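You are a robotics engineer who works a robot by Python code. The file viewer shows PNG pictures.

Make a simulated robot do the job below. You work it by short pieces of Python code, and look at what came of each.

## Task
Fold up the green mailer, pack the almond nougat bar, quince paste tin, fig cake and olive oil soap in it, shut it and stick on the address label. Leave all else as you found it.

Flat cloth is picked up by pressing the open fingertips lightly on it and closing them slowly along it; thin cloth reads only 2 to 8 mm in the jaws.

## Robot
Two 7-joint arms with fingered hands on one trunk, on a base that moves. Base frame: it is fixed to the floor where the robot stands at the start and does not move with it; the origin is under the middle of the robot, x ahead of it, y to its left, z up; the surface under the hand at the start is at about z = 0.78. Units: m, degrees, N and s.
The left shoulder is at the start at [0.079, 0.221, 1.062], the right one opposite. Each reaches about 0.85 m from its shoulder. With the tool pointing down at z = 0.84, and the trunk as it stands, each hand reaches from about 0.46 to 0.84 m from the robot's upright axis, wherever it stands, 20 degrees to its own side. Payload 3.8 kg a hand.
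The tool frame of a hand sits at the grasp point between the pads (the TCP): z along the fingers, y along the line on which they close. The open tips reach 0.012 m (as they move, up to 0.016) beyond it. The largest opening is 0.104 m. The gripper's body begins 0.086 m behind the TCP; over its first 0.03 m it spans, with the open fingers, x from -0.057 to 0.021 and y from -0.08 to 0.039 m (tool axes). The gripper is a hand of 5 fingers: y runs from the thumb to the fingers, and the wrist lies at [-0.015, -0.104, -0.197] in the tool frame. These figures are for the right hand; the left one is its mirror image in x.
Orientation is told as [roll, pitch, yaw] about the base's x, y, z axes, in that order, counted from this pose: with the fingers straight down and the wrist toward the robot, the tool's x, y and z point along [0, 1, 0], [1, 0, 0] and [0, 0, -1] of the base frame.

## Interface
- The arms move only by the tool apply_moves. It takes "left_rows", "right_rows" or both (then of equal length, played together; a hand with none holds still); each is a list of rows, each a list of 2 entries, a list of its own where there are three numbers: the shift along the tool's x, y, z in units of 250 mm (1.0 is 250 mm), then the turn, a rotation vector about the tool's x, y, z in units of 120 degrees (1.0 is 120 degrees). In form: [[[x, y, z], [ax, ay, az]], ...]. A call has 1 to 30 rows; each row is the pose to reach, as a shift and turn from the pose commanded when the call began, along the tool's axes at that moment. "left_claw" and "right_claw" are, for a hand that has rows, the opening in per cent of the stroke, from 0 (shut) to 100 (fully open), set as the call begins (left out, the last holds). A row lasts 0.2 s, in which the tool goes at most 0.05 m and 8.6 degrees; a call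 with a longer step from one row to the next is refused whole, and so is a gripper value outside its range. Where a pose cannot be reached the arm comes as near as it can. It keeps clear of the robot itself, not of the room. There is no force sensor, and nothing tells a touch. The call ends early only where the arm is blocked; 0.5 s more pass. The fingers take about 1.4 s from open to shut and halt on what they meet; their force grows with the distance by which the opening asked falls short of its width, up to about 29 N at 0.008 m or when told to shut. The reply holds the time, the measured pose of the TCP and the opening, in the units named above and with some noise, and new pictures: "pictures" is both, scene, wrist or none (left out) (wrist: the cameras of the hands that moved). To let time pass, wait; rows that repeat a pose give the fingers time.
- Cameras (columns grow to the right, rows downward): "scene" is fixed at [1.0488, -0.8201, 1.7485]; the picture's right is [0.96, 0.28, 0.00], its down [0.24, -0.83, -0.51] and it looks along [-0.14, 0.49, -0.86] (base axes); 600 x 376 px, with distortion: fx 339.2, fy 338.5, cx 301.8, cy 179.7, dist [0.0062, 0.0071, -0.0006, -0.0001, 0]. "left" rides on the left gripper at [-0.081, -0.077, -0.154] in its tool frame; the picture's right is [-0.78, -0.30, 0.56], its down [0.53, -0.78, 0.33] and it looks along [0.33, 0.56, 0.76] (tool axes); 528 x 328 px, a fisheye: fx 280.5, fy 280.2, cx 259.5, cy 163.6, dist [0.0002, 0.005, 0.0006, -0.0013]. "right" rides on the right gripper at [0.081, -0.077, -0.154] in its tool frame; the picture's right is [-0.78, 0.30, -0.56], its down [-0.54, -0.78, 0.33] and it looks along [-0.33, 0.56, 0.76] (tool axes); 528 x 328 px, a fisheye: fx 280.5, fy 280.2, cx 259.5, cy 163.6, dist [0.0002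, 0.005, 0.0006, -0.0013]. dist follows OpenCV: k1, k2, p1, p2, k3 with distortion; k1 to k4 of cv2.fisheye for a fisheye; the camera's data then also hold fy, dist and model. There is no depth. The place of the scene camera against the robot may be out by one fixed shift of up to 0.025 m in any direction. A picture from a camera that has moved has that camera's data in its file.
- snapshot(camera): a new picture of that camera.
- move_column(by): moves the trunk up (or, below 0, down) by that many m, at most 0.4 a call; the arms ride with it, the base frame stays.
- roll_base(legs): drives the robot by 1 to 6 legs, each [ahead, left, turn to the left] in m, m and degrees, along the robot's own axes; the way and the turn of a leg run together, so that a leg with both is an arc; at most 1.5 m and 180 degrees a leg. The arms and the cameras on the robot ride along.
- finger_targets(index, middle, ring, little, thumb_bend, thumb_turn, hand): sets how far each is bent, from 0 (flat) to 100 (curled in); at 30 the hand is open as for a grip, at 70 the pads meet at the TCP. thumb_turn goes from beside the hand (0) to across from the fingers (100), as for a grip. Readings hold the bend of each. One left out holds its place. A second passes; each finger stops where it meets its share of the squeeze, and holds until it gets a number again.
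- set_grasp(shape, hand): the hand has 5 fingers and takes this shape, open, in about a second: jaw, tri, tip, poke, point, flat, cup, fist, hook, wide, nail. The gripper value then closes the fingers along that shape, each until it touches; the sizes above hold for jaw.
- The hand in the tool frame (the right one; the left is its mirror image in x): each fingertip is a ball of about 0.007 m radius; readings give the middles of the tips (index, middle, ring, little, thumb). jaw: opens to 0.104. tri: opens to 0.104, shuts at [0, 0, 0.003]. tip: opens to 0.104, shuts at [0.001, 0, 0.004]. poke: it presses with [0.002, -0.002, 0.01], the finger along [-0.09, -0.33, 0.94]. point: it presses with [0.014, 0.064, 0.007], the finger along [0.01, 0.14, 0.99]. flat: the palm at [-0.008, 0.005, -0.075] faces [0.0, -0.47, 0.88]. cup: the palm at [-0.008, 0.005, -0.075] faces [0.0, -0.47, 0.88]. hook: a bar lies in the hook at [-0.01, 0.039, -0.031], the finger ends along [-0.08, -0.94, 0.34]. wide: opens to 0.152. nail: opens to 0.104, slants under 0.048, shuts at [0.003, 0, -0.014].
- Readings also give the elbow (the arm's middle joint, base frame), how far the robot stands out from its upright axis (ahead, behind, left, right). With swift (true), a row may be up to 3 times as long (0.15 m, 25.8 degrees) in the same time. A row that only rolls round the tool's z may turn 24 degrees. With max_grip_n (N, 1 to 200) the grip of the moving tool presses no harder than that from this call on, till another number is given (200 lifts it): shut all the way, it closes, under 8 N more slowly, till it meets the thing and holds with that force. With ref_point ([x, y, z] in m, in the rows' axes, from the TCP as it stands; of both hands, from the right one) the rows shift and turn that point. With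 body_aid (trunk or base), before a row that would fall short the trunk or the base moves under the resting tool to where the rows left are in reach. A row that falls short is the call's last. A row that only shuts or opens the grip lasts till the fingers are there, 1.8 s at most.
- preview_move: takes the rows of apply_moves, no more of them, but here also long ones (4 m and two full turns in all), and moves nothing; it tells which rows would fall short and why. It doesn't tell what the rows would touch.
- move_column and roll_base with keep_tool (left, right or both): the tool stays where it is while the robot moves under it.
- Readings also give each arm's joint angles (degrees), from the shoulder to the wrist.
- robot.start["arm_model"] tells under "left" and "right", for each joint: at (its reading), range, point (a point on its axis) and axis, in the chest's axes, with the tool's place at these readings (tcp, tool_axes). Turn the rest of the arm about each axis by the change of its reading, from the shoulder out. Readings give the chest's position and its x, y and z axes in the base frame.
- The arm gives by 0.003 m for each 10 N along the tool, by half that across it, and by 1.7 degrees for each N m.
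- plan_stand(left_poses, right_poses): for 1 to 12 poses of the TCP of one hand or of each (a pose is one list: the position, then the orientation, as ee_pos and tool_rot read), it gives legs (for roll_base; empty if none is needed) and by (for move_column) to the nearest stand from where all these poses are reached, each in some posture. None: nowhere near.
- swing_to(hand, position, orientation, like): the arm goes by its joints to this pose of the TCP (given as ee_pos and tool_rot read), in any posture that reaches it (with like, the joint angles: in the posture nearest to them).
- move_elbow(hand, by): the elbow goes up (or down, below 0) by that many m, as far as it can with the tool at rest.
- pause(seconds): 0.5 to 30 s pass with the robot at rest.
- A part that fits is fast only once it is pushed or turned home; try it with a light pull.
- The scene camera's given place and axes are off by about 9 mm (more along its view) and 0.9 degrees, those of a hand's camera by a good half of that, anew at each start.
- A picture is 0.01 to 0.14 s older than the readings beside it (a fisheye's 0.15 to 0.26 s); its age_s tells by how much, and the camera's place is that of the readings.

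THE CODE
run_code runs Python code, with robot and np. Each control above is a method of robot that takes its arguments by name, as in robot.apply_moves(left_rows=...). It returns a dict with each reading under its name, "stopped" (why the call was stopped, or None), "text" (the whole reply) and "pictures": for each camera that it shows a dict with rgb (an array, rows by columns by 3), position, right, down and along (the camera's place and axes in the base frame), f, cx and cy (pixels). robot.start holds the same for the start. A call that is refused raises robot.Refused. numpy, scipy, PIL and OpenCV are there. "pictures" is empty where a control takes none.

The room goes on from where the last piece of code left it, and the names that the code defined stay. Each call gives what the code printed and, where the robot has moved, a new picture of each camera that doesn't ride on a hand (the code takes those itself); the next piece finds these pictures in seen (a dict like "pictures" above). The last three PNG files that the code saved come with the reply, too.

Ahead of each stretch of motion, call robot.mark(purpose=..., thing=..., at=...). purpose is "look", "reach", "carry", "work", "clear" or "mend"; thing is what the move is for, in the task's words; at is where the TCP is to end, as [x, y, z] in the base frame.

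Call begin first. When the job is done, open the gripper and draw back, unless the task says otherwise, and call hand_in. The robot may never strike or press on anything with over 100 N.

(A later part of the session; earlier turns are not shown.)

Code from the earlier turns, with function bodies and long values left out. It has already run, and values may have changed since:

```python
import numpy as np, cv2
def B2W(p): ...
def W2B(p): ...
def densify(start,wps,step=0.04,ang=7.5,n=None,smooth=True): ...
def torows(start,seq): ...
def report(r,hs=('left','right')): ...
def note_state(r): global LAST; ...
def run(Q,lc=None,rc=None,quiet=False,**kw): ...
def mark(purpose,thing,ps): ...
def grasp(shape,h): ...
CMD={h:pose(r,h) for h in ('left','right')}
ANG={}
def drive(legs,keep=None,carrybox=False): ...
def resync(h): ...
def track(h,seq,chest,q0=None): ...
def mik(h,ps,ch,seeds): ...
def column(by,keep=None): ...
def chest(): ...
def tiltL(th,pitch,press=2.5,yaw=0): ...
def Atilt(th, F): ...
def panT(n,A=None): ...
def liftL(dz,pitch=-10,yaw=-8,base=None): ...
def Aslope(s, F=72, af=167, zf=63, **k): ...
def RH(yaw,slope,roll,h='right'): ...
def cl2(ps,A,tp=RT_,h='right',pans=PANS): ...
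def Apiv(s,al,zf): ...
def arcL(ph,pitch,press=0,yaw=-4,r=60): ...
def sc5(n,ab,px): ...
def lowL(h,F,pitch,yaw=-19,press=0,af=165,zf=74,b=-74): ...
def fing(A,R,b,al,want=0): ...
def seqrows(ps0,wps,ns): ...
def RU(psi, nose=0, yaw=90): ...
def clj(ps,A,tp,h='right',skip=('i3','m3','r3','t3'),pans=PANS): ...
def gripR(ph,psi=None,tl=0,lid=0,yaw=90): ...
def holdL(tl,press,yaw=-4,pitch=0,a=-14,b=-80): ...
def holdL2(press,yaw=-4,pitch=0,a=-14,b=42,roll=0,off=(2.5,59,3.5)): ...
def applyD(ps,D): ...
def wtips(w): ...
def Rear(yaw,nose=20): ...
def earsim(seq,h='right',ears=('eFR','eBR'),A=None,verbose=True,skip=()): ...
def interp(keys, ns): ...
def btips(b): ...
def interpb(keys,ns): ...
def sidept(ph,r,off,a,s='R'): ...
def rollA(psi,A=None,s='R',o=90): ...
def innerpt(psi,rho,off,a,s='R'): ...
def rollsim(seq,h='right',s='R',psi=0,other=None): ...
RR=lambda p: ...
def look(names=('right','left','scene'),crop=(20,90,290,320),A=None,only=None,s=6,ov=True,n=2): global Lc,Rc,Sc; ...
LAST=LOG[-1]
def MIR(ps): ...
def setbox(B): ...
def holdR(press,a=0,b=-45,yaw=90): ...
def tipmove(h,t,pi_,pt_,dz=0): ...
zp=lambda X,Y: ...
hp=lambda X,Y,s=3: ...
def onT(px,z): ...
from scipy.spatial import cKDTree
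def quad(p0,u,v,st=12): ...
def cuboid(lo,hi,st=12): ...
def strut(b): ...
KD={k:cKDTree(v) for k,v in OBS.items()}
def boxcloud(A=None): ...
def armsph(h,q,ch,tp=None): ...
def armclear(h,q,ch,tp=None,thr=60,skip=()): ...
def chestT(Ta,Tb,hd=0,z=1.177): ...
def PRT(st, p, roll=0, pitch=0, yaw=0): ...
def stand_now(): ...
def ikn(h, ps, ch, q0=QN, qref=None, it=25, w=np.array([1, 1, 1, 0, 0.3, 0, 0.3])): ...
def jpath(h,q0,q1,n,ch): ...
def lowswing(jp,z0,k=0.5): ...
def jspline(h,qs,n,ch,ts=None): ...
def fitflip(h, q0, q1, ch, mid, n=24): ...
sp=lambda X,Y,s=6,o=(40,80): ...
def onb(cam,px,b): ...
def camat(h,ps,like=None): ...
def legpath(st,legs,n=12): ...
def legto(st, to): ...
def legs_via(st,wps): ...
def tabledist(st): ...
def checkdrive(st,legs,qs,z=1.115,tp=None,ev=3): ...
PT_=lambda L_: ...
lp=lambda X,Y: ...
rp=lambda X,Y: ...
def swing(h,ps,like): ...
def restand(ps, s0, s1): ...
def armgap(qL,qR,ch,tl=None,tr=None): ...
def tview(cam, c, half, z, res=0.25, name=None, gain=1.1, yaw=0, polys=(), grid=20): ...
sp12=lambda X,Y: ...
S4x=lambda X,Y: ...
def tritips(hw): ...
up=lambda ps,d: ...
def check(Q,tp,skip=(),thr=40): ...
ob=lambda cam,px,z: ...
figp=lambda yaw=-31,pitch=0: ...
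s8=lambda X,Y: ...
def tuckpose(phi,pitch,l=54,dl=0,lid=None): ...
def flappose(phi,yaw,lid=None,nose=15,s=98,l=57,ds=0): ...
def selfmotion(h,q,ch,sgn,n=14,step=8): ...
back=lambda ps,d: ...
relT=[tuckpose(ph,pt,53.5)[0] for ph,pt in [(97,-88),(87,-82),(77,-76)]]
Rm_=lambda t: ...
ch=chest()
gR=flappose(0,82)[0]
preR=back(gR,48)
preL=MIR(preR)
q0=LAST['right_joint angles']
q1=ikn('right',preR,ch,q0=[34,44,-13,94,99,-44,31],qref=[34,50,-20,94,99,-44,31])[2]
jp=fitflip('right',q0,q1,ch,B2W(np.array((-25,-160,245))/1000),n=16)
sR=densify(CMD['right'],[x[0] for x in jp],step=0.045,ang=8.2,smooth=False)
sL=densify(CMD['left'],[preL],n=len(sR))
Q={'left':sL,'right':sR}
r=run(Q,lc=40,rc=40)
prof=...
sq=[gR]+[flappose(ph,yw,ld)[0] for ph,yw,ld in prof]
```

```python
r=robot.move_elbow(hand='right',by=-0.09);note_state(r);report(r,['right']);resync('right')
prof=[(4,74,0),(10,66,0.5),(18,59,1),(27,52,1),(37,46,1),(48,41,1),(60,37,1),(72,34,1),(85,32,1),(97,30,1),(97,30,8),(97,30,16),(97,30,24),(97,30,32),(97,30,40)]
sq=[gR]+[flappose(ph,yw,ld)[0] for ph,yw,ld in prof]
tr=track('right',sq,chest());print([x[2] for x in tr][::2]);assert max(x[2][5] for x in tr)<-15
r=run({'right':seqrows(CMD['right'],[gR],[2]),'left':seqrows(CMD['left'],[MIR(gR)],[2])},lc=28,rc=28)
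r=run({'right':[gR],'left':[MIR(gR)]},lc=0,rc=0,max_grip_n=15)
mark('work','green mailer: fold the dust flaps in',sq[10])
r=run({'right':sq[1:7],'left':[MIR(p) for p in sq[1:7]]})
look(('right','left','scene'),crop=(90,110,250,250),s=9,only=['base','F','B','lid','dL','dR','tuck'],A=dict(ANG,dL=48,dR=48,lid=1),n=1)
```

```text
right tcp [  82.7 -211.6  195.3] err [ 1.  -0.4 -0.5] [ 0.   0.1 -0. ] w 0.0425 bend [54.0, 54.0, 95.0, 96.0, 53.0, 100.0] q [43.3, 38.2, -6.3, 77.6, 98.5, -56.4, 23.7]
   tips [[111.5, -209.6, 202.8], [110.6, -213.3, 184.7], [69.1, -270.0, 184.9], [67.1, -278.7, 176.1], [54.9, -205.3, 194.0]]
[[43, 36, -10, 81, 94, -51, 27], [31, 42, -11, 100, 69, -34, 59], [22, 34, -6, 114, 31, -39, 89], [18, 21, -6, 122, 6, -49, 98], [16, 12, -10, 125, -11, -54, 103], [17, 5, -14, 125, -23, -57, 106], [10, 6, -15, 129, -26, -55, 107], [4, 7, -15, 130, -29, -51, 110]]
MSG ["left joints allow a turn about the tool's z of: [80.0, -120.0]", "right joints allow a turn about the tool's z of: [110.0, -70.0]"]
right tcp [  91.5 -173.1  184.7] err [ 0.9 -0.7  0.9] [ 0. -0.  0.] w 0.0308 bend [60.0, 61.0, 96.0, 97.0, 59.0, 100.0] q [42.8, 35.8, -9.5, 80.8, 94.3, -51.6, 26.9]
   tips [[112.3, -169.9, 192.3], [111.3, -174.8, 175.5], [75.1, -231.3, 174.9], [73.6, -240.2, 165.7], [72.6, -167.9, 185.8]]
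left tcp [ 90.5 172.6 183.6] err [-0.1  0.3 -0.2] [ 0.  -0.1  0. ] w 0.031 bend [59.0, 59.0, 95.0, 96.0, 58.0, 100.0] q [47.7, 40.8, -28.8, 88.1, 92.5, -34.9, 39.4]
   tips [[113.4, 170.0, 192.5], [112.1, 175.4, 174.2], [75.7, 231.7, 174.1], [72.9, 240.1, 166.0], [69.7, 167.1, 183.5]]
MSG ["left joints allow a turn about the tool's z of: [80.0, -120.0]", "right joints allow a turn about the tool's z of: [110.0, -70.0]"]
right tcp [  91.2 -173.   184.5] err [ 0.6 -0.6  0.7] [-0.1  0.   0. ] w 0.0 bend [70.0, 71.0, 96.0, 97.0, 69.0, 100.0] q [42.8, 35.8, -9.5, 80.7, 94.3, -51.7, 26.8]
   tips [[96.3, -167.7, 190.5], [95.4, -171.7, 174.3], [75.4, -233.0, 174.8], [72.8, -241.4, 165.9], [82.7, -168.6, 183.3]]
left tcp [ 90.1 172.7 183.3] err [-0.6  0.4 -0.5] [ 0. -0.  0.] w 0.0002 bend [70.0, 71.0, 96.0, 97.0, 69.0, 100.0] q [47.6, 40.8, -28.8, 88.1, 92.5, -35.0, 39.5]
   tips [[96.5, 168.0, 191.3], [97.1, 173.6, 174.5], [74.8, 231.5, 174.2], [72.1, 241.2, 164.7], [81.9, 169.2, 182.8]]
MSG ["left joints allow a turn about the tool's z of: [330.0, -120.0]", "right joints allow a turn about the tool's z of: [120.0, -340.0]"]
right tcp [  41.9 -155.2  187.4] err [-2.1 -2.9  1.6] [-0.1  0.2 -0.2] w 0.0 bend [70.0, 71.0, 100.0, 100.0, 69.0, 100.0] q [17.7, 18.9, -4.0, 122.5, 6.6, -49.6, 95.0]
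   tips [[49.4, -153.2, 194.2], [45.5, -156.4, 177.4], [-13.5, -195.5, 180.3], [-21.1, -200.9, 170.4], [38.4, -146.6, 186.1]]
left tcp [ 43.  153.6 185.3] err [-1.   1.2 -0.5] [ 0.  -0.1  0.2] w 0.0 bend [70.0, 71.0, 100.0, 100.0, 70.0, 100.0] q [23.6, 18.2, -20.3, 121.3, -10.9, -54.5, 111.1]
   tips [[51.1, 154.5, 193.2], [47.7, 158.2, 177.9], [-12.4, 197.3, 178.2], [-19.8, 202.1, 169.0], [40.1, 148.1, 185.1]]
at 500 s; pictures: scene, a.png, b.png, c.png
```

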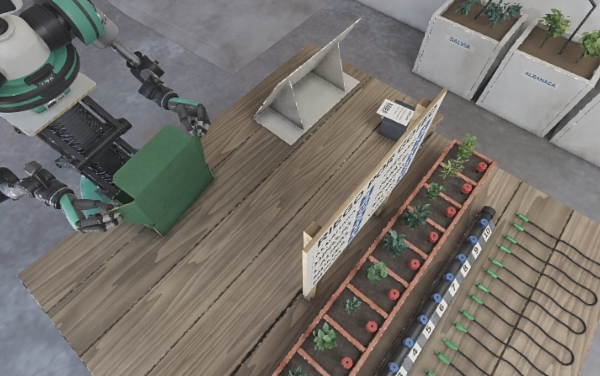

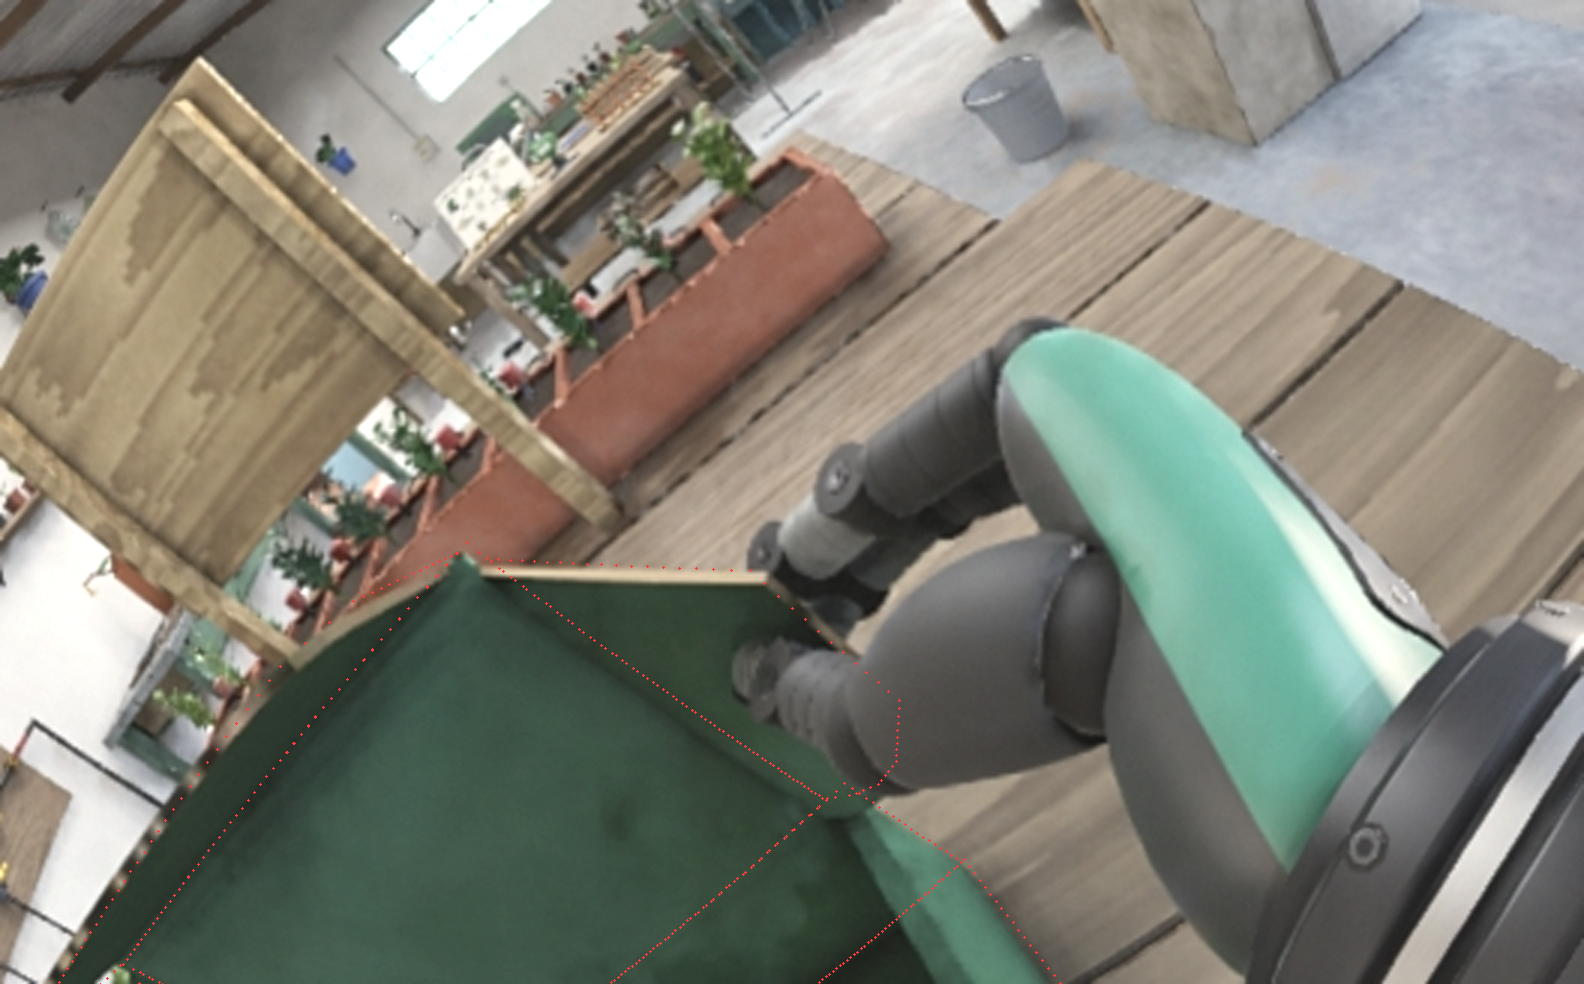

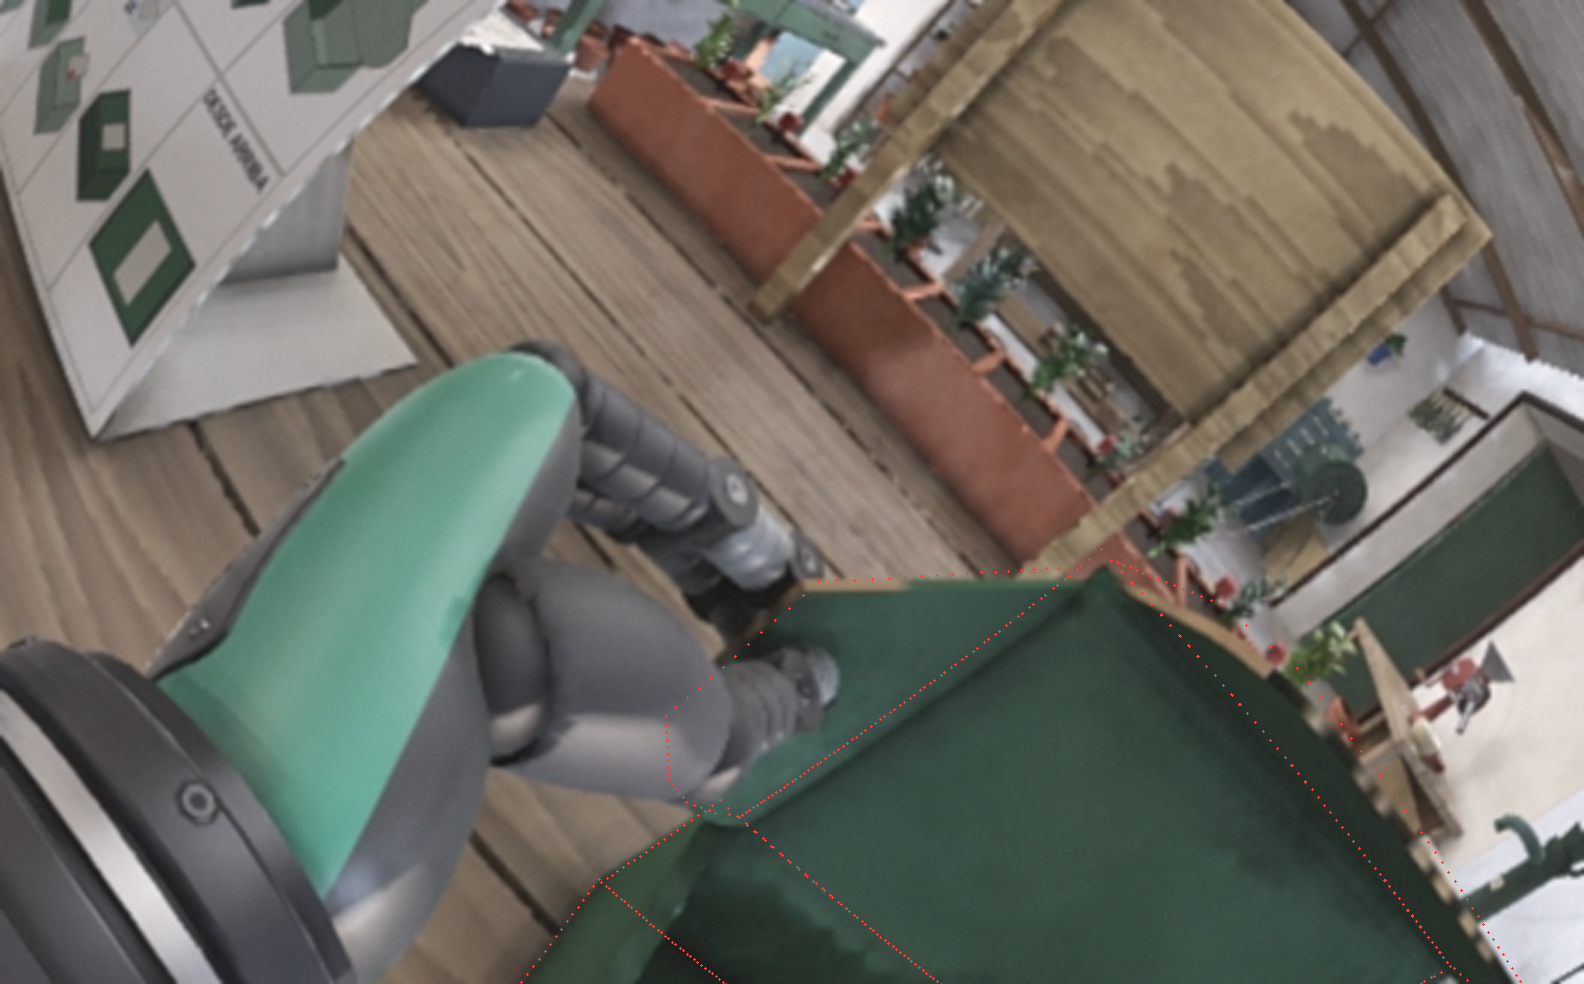

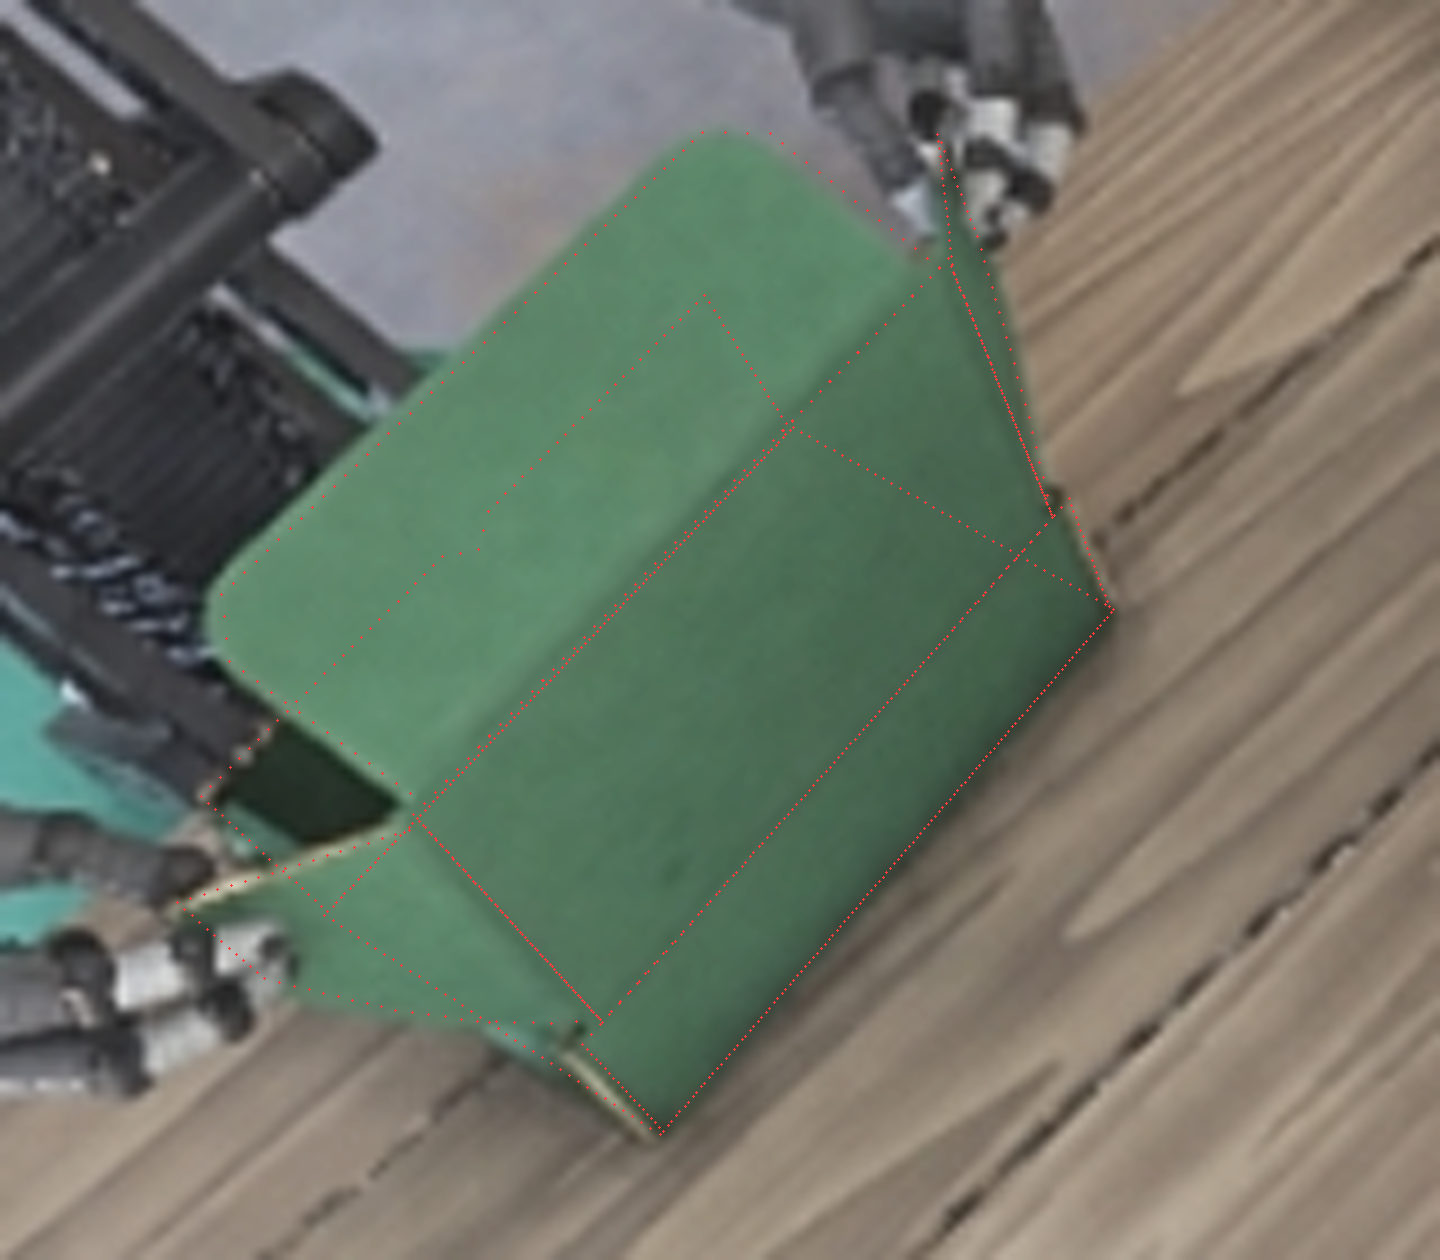

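```python
import inspect
import dis
A=dict(ANG); A.update(dR=47,dL=47,lid=2.5)
look(('right','left','scene'),crop=(90,110,250,250),A=A,s=6)
print(LAST.keys())
print(LAST['text'][:2500])
```

```text
dict_keys(['stopped', 'text', 'time_s', 'left_ee_pos', 'left_tool_rot', 'left_grip_width', 'left_shape', 'left_bend', 'left_fingertips', 'left_joint angles', 'left_elbow', 'right_ee_pos', 'right_tool_rot', 'right_grip_width', 'right_shape', 'right_bend', 'right_fingertips', 'right_joint angles', 'right_elbow', "left joints allow a turn about the tool's z of", "right joints allow a turn about the tool's z of", 'trunk travel left (down, up)', 'robot x, y, heading', 'stands out', 'chest position', 'chest axes', 'pictures'])
time_s: 500.1
left_ee_pos: [0.5602, -0.2981, 0.9656]
left_tool_rot: [-75.1, -0.1, 35.0]
left_grip_width: 0.0
left_shape: tri
left_bend: [70.0, 71.0, 100.0, 100.0, 70.0, 100.0]
left_fingertips: [[-0.009, 0.0053, 0.0037], [0.007, 0.0059, 0.0028], [0.0251, -0.0038, -0.0659], [0.0362, -0.005, -0.0719], [-0.0002, -0.0067, 0.0018]]
left_joint angles: [23.6, 18.2, -20.3, 121.3, -10.9, -54.5, 111.1]
left_elbow: [0.16, 0.0013, 0.8389]
right_ee_pos: [0.4833, -0.5972, 0.9677]
right_tool_rot: [74.8, 0.1, -63.4]
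right_grip_width: 0.0
right_shape: tri
right_bend: [70.0, 71.0, 100.0, 100.0, 69.0, 100.0]
right_fingertips: [[0.0087, 0.0038, 0.0047], [-0.0089, 0.0037, 0.0043], [-0.0245, -0.0053, -0.0642], [-0.0365, -0.0062, -0.0706], [-0.0002, -0.0084, 0.003]]
right_joint angles: [17.7, 18.9, -4.0, 122.5, 6.6, -49.6, 95.0]
right_elbow: [-0.0208, -0.5899, 0.8353]
left joints allow a turn about the tool's z of: [330.0, -120.0]
right joints allow a turn about the tool's z of: [120.0, -340.0]
trunk travel left (down, up): [-0.188, 0.268]
robot x, y, heading: [-0.0617, -0.2514, -14.3]
stands out: [0.634, 0.346, 0.368, 0.378]
chest position: [-0.0393, -0.2592, 1.1127]
chest axes: [[0.9513, -0.244, -0.1885], [0.2485, 0.9686, 0.0002], [0.1825, -0.047, 0.9821]]
at 500 s; pictures: a.png, b.png, c.png
```

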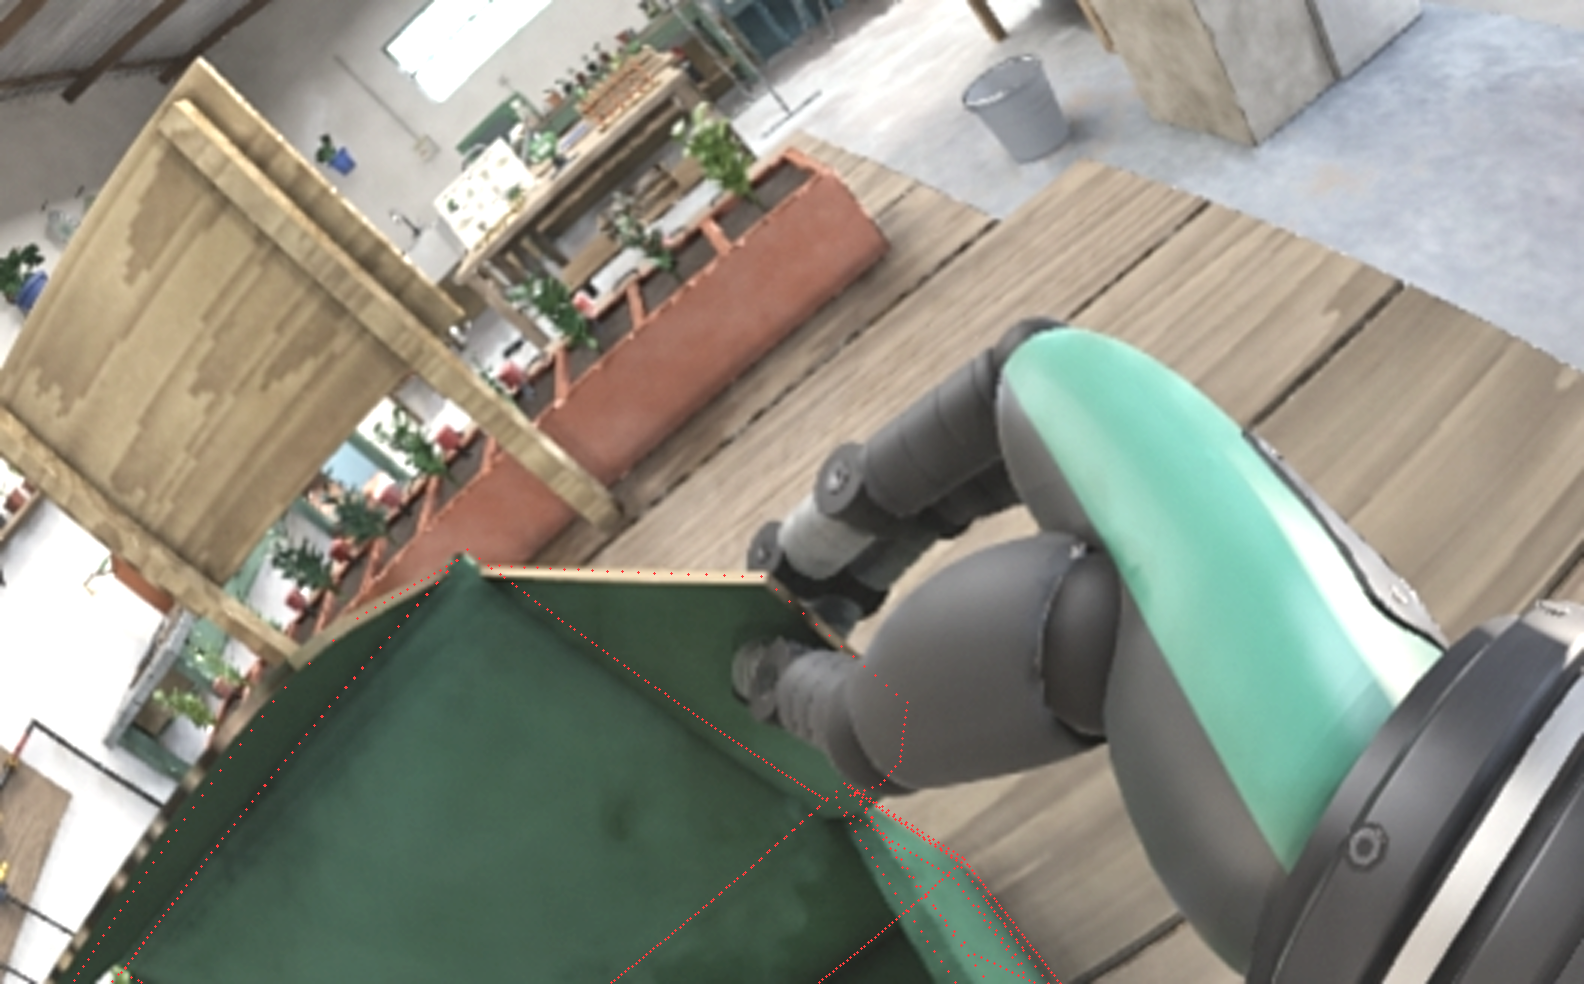

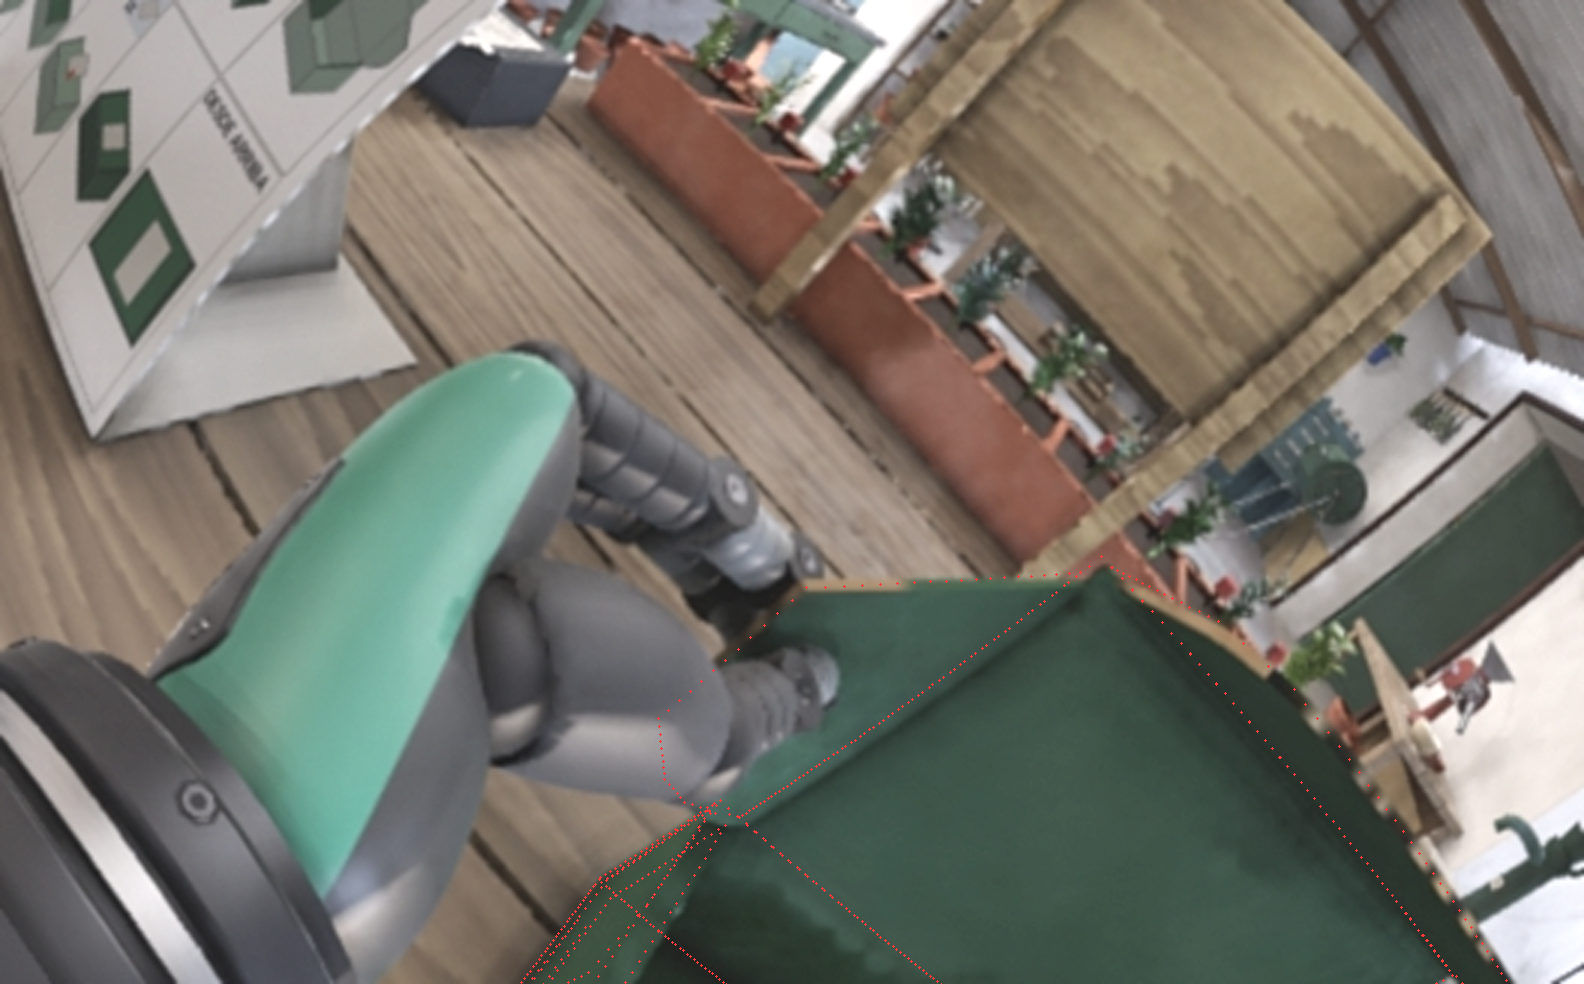

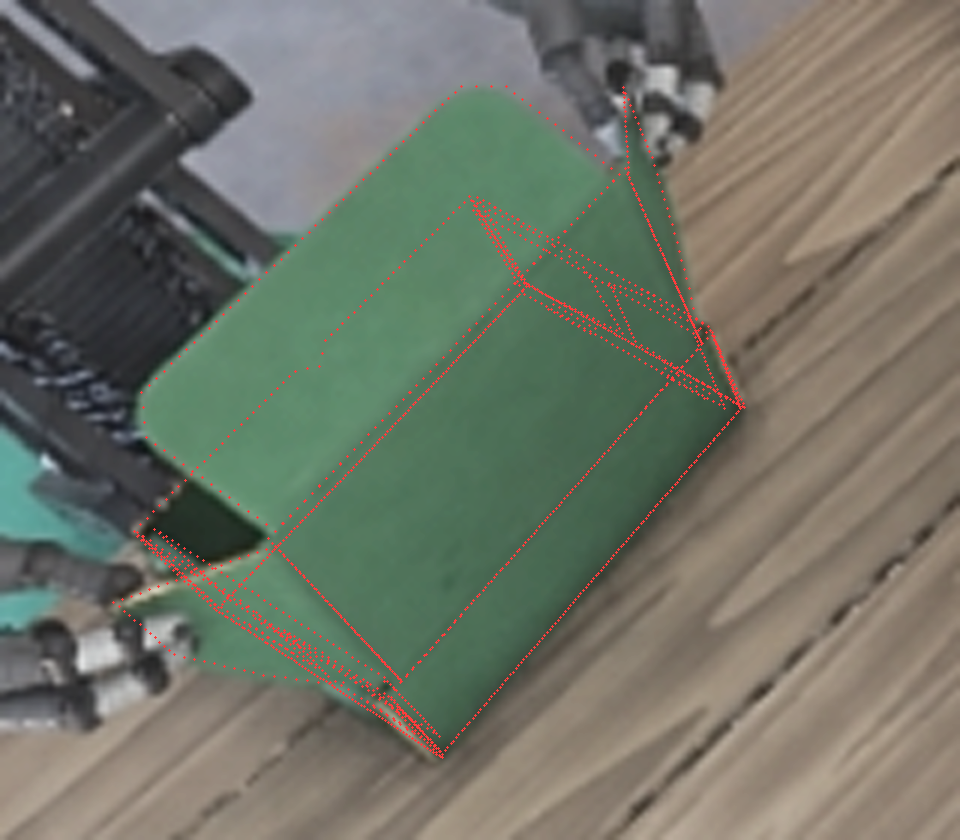

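```python
for i,s_ in enumerate(sq):
    print(i, type(s_), np.round(W2B(s_[0])*1000,1) if isinstance(s_[0],np.ndarray) else s_)
print(np.round(W2B(CMD['right'][0])*1000,1),np.round(W2B(CMD['left'][0])*1000,1))
print(np.round(W2B(np.array(LAST['right_ee_pos']))*1000,1),np.round(W2B(np.array(LAST['left_ee_pos']))*1000,1))
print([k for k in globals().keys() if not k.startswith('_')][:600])
```

```text
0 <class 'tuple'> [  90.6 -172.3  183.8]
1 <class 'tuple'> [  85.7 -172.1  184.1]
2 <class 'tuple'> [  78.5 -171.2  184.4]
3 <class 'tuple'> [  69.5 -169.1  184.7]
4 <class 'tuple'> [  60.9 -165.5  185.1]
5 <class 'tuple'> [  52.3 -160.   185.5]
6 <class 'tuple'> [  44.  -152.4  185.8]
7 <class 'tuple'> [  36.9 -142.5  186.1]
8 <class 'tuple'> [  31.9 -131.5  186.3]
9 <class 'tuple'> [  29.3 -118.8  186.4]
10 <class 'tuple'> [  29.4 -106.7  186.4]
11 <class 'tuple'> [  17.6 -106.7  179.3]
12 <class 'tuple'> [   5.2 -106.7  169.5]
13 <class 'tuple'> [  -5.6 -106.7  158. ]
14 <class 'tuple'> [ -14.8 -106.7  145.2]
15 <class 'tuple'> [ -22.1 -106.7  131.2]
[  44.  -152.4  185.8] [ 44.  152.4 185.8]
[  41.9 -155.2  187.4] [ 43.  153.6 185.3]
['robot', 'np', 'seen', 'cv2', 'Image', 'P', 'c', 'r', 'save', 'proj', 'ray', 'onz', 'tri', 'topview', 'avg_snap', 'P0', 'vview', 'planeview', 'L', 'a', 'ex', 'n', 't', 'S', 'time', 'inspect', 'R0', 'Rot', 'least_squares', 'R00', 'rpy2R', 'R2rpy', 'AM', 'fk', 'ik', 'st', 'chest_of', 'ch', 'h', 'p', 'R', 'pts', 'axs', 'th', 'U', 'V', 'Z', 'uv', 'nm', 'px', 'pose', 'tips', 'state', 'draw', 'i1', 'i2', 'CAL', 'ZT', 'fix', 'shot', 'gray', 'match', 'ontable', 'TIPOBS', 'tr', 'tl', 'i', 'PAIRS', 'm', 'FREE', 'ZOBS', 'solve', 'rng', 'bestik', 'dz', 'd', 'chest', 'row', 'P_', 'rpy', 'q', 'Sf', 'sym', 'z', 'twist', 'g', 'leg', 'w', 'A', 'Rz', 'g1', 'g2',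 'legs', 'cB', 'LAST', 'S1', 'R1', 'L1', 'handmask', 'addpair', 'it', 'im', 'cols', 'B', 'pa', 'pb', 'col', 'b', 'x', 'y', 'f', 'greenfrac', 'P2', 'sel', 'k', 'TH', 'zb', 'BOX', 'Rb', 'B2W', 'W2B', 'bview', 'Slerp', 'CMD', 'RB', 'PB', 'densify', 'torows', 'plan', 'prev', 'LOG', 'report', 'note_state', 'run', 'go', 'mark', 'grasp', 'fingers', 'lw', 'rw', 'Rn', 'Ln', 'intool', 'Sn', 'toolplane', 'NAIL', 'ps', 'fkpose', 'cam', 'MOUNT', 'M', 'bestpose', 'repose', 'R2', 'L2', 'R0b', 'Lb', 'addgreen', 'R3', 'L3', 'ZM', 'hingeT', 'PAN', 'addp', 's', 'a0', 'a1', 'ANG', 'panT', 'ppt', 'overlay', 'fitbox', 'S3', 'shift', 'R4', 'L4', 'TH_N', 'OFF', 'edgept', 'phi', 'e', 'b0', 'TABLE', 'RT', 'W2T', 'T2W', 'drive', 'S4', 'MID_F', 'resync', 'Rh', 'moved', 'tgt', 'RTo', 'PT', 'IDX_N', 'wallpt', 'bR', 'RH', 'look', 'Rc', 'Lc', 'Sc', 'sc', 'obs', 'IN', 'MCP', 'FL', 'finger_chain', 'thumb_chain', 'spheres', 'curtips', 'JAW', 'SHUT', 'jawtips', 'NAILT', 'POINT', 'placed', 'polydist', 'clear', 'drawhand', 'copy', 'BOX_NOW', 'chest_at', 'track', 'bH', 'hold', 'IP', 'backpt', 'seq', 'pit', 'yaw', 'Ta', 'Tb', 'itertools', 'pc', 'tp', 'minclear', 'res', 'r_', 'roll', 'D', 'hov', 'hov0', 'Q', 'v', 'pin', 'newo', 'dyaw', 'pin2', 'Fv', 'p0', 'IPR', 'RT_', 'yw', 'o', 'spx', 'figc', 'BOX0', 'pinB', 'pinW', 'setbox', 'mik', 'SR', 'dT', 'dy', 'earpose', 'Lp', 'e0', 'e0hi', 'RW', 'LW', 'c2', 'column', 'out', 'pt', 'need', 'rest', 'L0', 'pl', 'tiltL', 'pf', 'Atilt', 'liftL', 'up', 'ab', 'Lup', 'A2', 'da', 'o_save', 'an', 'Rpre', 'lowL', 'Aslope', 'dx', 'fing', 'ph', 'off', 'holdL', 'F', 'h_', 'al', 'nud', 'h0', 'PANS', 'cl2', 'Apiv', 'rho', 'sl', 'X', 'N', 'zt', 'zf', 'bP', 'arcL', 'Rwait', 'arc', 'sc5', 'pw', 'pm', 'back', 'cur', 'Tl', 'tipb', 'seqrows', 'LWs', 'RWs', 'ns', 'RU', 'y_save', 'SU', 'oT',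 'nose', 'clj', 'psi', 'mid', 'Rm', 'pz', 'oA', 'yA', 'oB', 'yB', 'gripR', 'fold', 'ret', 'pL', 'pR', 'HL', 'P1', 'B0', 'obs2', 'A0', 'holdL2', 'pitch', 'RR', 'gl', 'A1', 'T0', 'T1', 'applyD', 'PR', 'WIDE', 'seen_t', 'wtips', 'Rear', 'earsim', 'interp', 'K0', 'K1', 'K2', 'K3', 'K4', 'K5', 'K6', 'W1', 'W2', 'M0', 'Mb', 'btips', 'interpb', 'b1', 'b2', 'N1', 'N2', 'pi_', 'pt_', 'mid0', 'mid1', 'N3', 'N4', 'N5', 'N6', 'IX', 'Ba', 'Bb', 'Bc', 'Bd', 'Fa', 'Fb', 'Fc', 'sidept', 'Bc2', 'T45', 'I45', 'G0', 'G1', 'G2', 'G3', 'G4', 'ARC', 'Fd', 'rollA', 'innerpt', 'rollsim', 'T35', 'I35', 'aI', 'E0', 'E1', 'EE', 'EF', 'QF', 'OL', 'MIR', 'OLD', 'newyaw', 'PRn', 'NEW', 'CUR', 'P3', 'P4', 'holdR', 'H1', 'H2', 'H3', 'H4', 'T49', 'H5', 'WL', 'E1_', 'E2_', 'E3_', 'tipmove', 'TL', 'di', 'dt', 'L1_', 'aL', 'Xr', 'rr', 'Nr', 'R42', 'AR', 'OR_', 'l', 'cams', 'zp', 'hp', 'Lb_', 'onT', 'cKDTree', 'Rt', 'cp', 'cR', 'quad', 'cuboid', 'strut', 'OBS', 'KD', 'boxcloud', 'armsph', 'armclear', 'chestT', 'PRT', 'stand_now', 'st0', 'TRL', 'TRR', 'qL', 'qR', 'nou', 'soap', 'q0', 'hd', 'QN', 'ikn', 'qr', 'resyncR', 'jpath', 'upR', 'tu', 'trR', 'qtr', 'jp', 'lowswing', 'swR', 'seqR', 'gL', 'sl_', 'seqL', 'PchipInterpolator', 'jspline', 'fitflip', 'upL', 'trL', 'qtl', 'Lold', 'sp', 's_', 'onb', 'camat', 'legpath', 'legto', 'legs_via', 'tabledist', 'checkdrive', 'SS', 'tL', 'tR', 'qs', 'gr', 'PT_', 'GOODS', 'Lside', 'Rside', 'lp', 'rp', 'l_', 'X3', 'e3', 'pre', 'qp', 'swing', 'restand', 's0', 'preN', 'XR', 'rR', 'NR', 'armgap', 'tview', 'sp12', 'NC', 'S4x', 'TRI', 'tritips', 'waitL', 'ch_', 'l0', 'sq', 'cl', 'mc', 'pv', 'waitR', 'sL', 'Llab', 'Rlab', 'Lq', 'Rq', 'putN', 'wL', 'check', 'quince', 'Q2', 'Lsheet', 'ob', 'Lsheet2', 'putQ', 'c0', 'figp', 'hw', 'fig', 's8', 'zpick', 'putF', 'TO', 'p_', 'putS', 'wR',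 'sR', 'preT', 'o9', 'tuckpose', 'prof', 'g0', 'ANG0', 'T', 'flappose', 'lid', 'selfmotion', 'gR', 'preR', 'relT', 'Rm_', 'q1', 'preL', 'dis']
at 500 s; pictures: none, as the robot has not moved
```

```python
mark('work','dust flaps of the green mailer',sq[10])
ns=[2,2,2,3]
Q={'right':seqrows(CMD['right'],sq[7:11],ns),'left':seqrows(CMD['left'],[MIR(p_) for p_ in sq[7:11]],ns)}
r=run(Q,lc=0,rc=0,max_grip_n=10)
A=dict(ANG); A.update(dR=97,dL=97,lid=1)
look(('right','left','scene'),crop=(90,110,250,250),A=A,s=6)
print(np.round(W2B(np.array(LAST['right_ee_pos']))*1000,1),np.round(W2B(np.array(LAST['left_ee_pos']))*1000,1))
```

```text
MSG ["left joints allow a turn about the tool's z of: [160.0, -60.0]", "right joints allow a turn about the tool's z of: [80.0, -330.0]"]
right tcp [  27.6 -112.2  186.8] err [-1.8 -5.5  0.4] [-0.4 -0.3 -1.2] w 0.0 bend [68.0, 70.0, 100.0, 100.0, 70.0, 100.0] q [18.4, 12.1, -17.3, 125.3, -24.3, -59.7, 113.1]
   tips [[36.9, -113.3, 194.2], [32.1, -116.8, 178.4], [-35.9, -141.9, 179.5], [-43.1, -144.3, 170.2], [26.6, -100.1, 187.5]]
left tcp [ 28.6 111.1 187.4] err [-0.8  4.3  1. ] [-0.  -0.2  1.1] w 0.0008 bend [68.0, 70.0, 100.0, 100.0, 69.0, 100.0] q [28.6, 12.5, -34.7, 119.4, -34.1, -70.0, 126.8]
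   tips [[38.1, 114.0, 196.0], [32.5, 116.9, 177.3], [-34.2, 142.1, 180.3], [-42.3, 145.3, 171.1], [28.1, 102.2, 189.0]]
[  27.6 -112.2  186.8] [ 28.6 111.1 187.4]
at 502 s; pictures: scene, a.png, b.png, c.png
```

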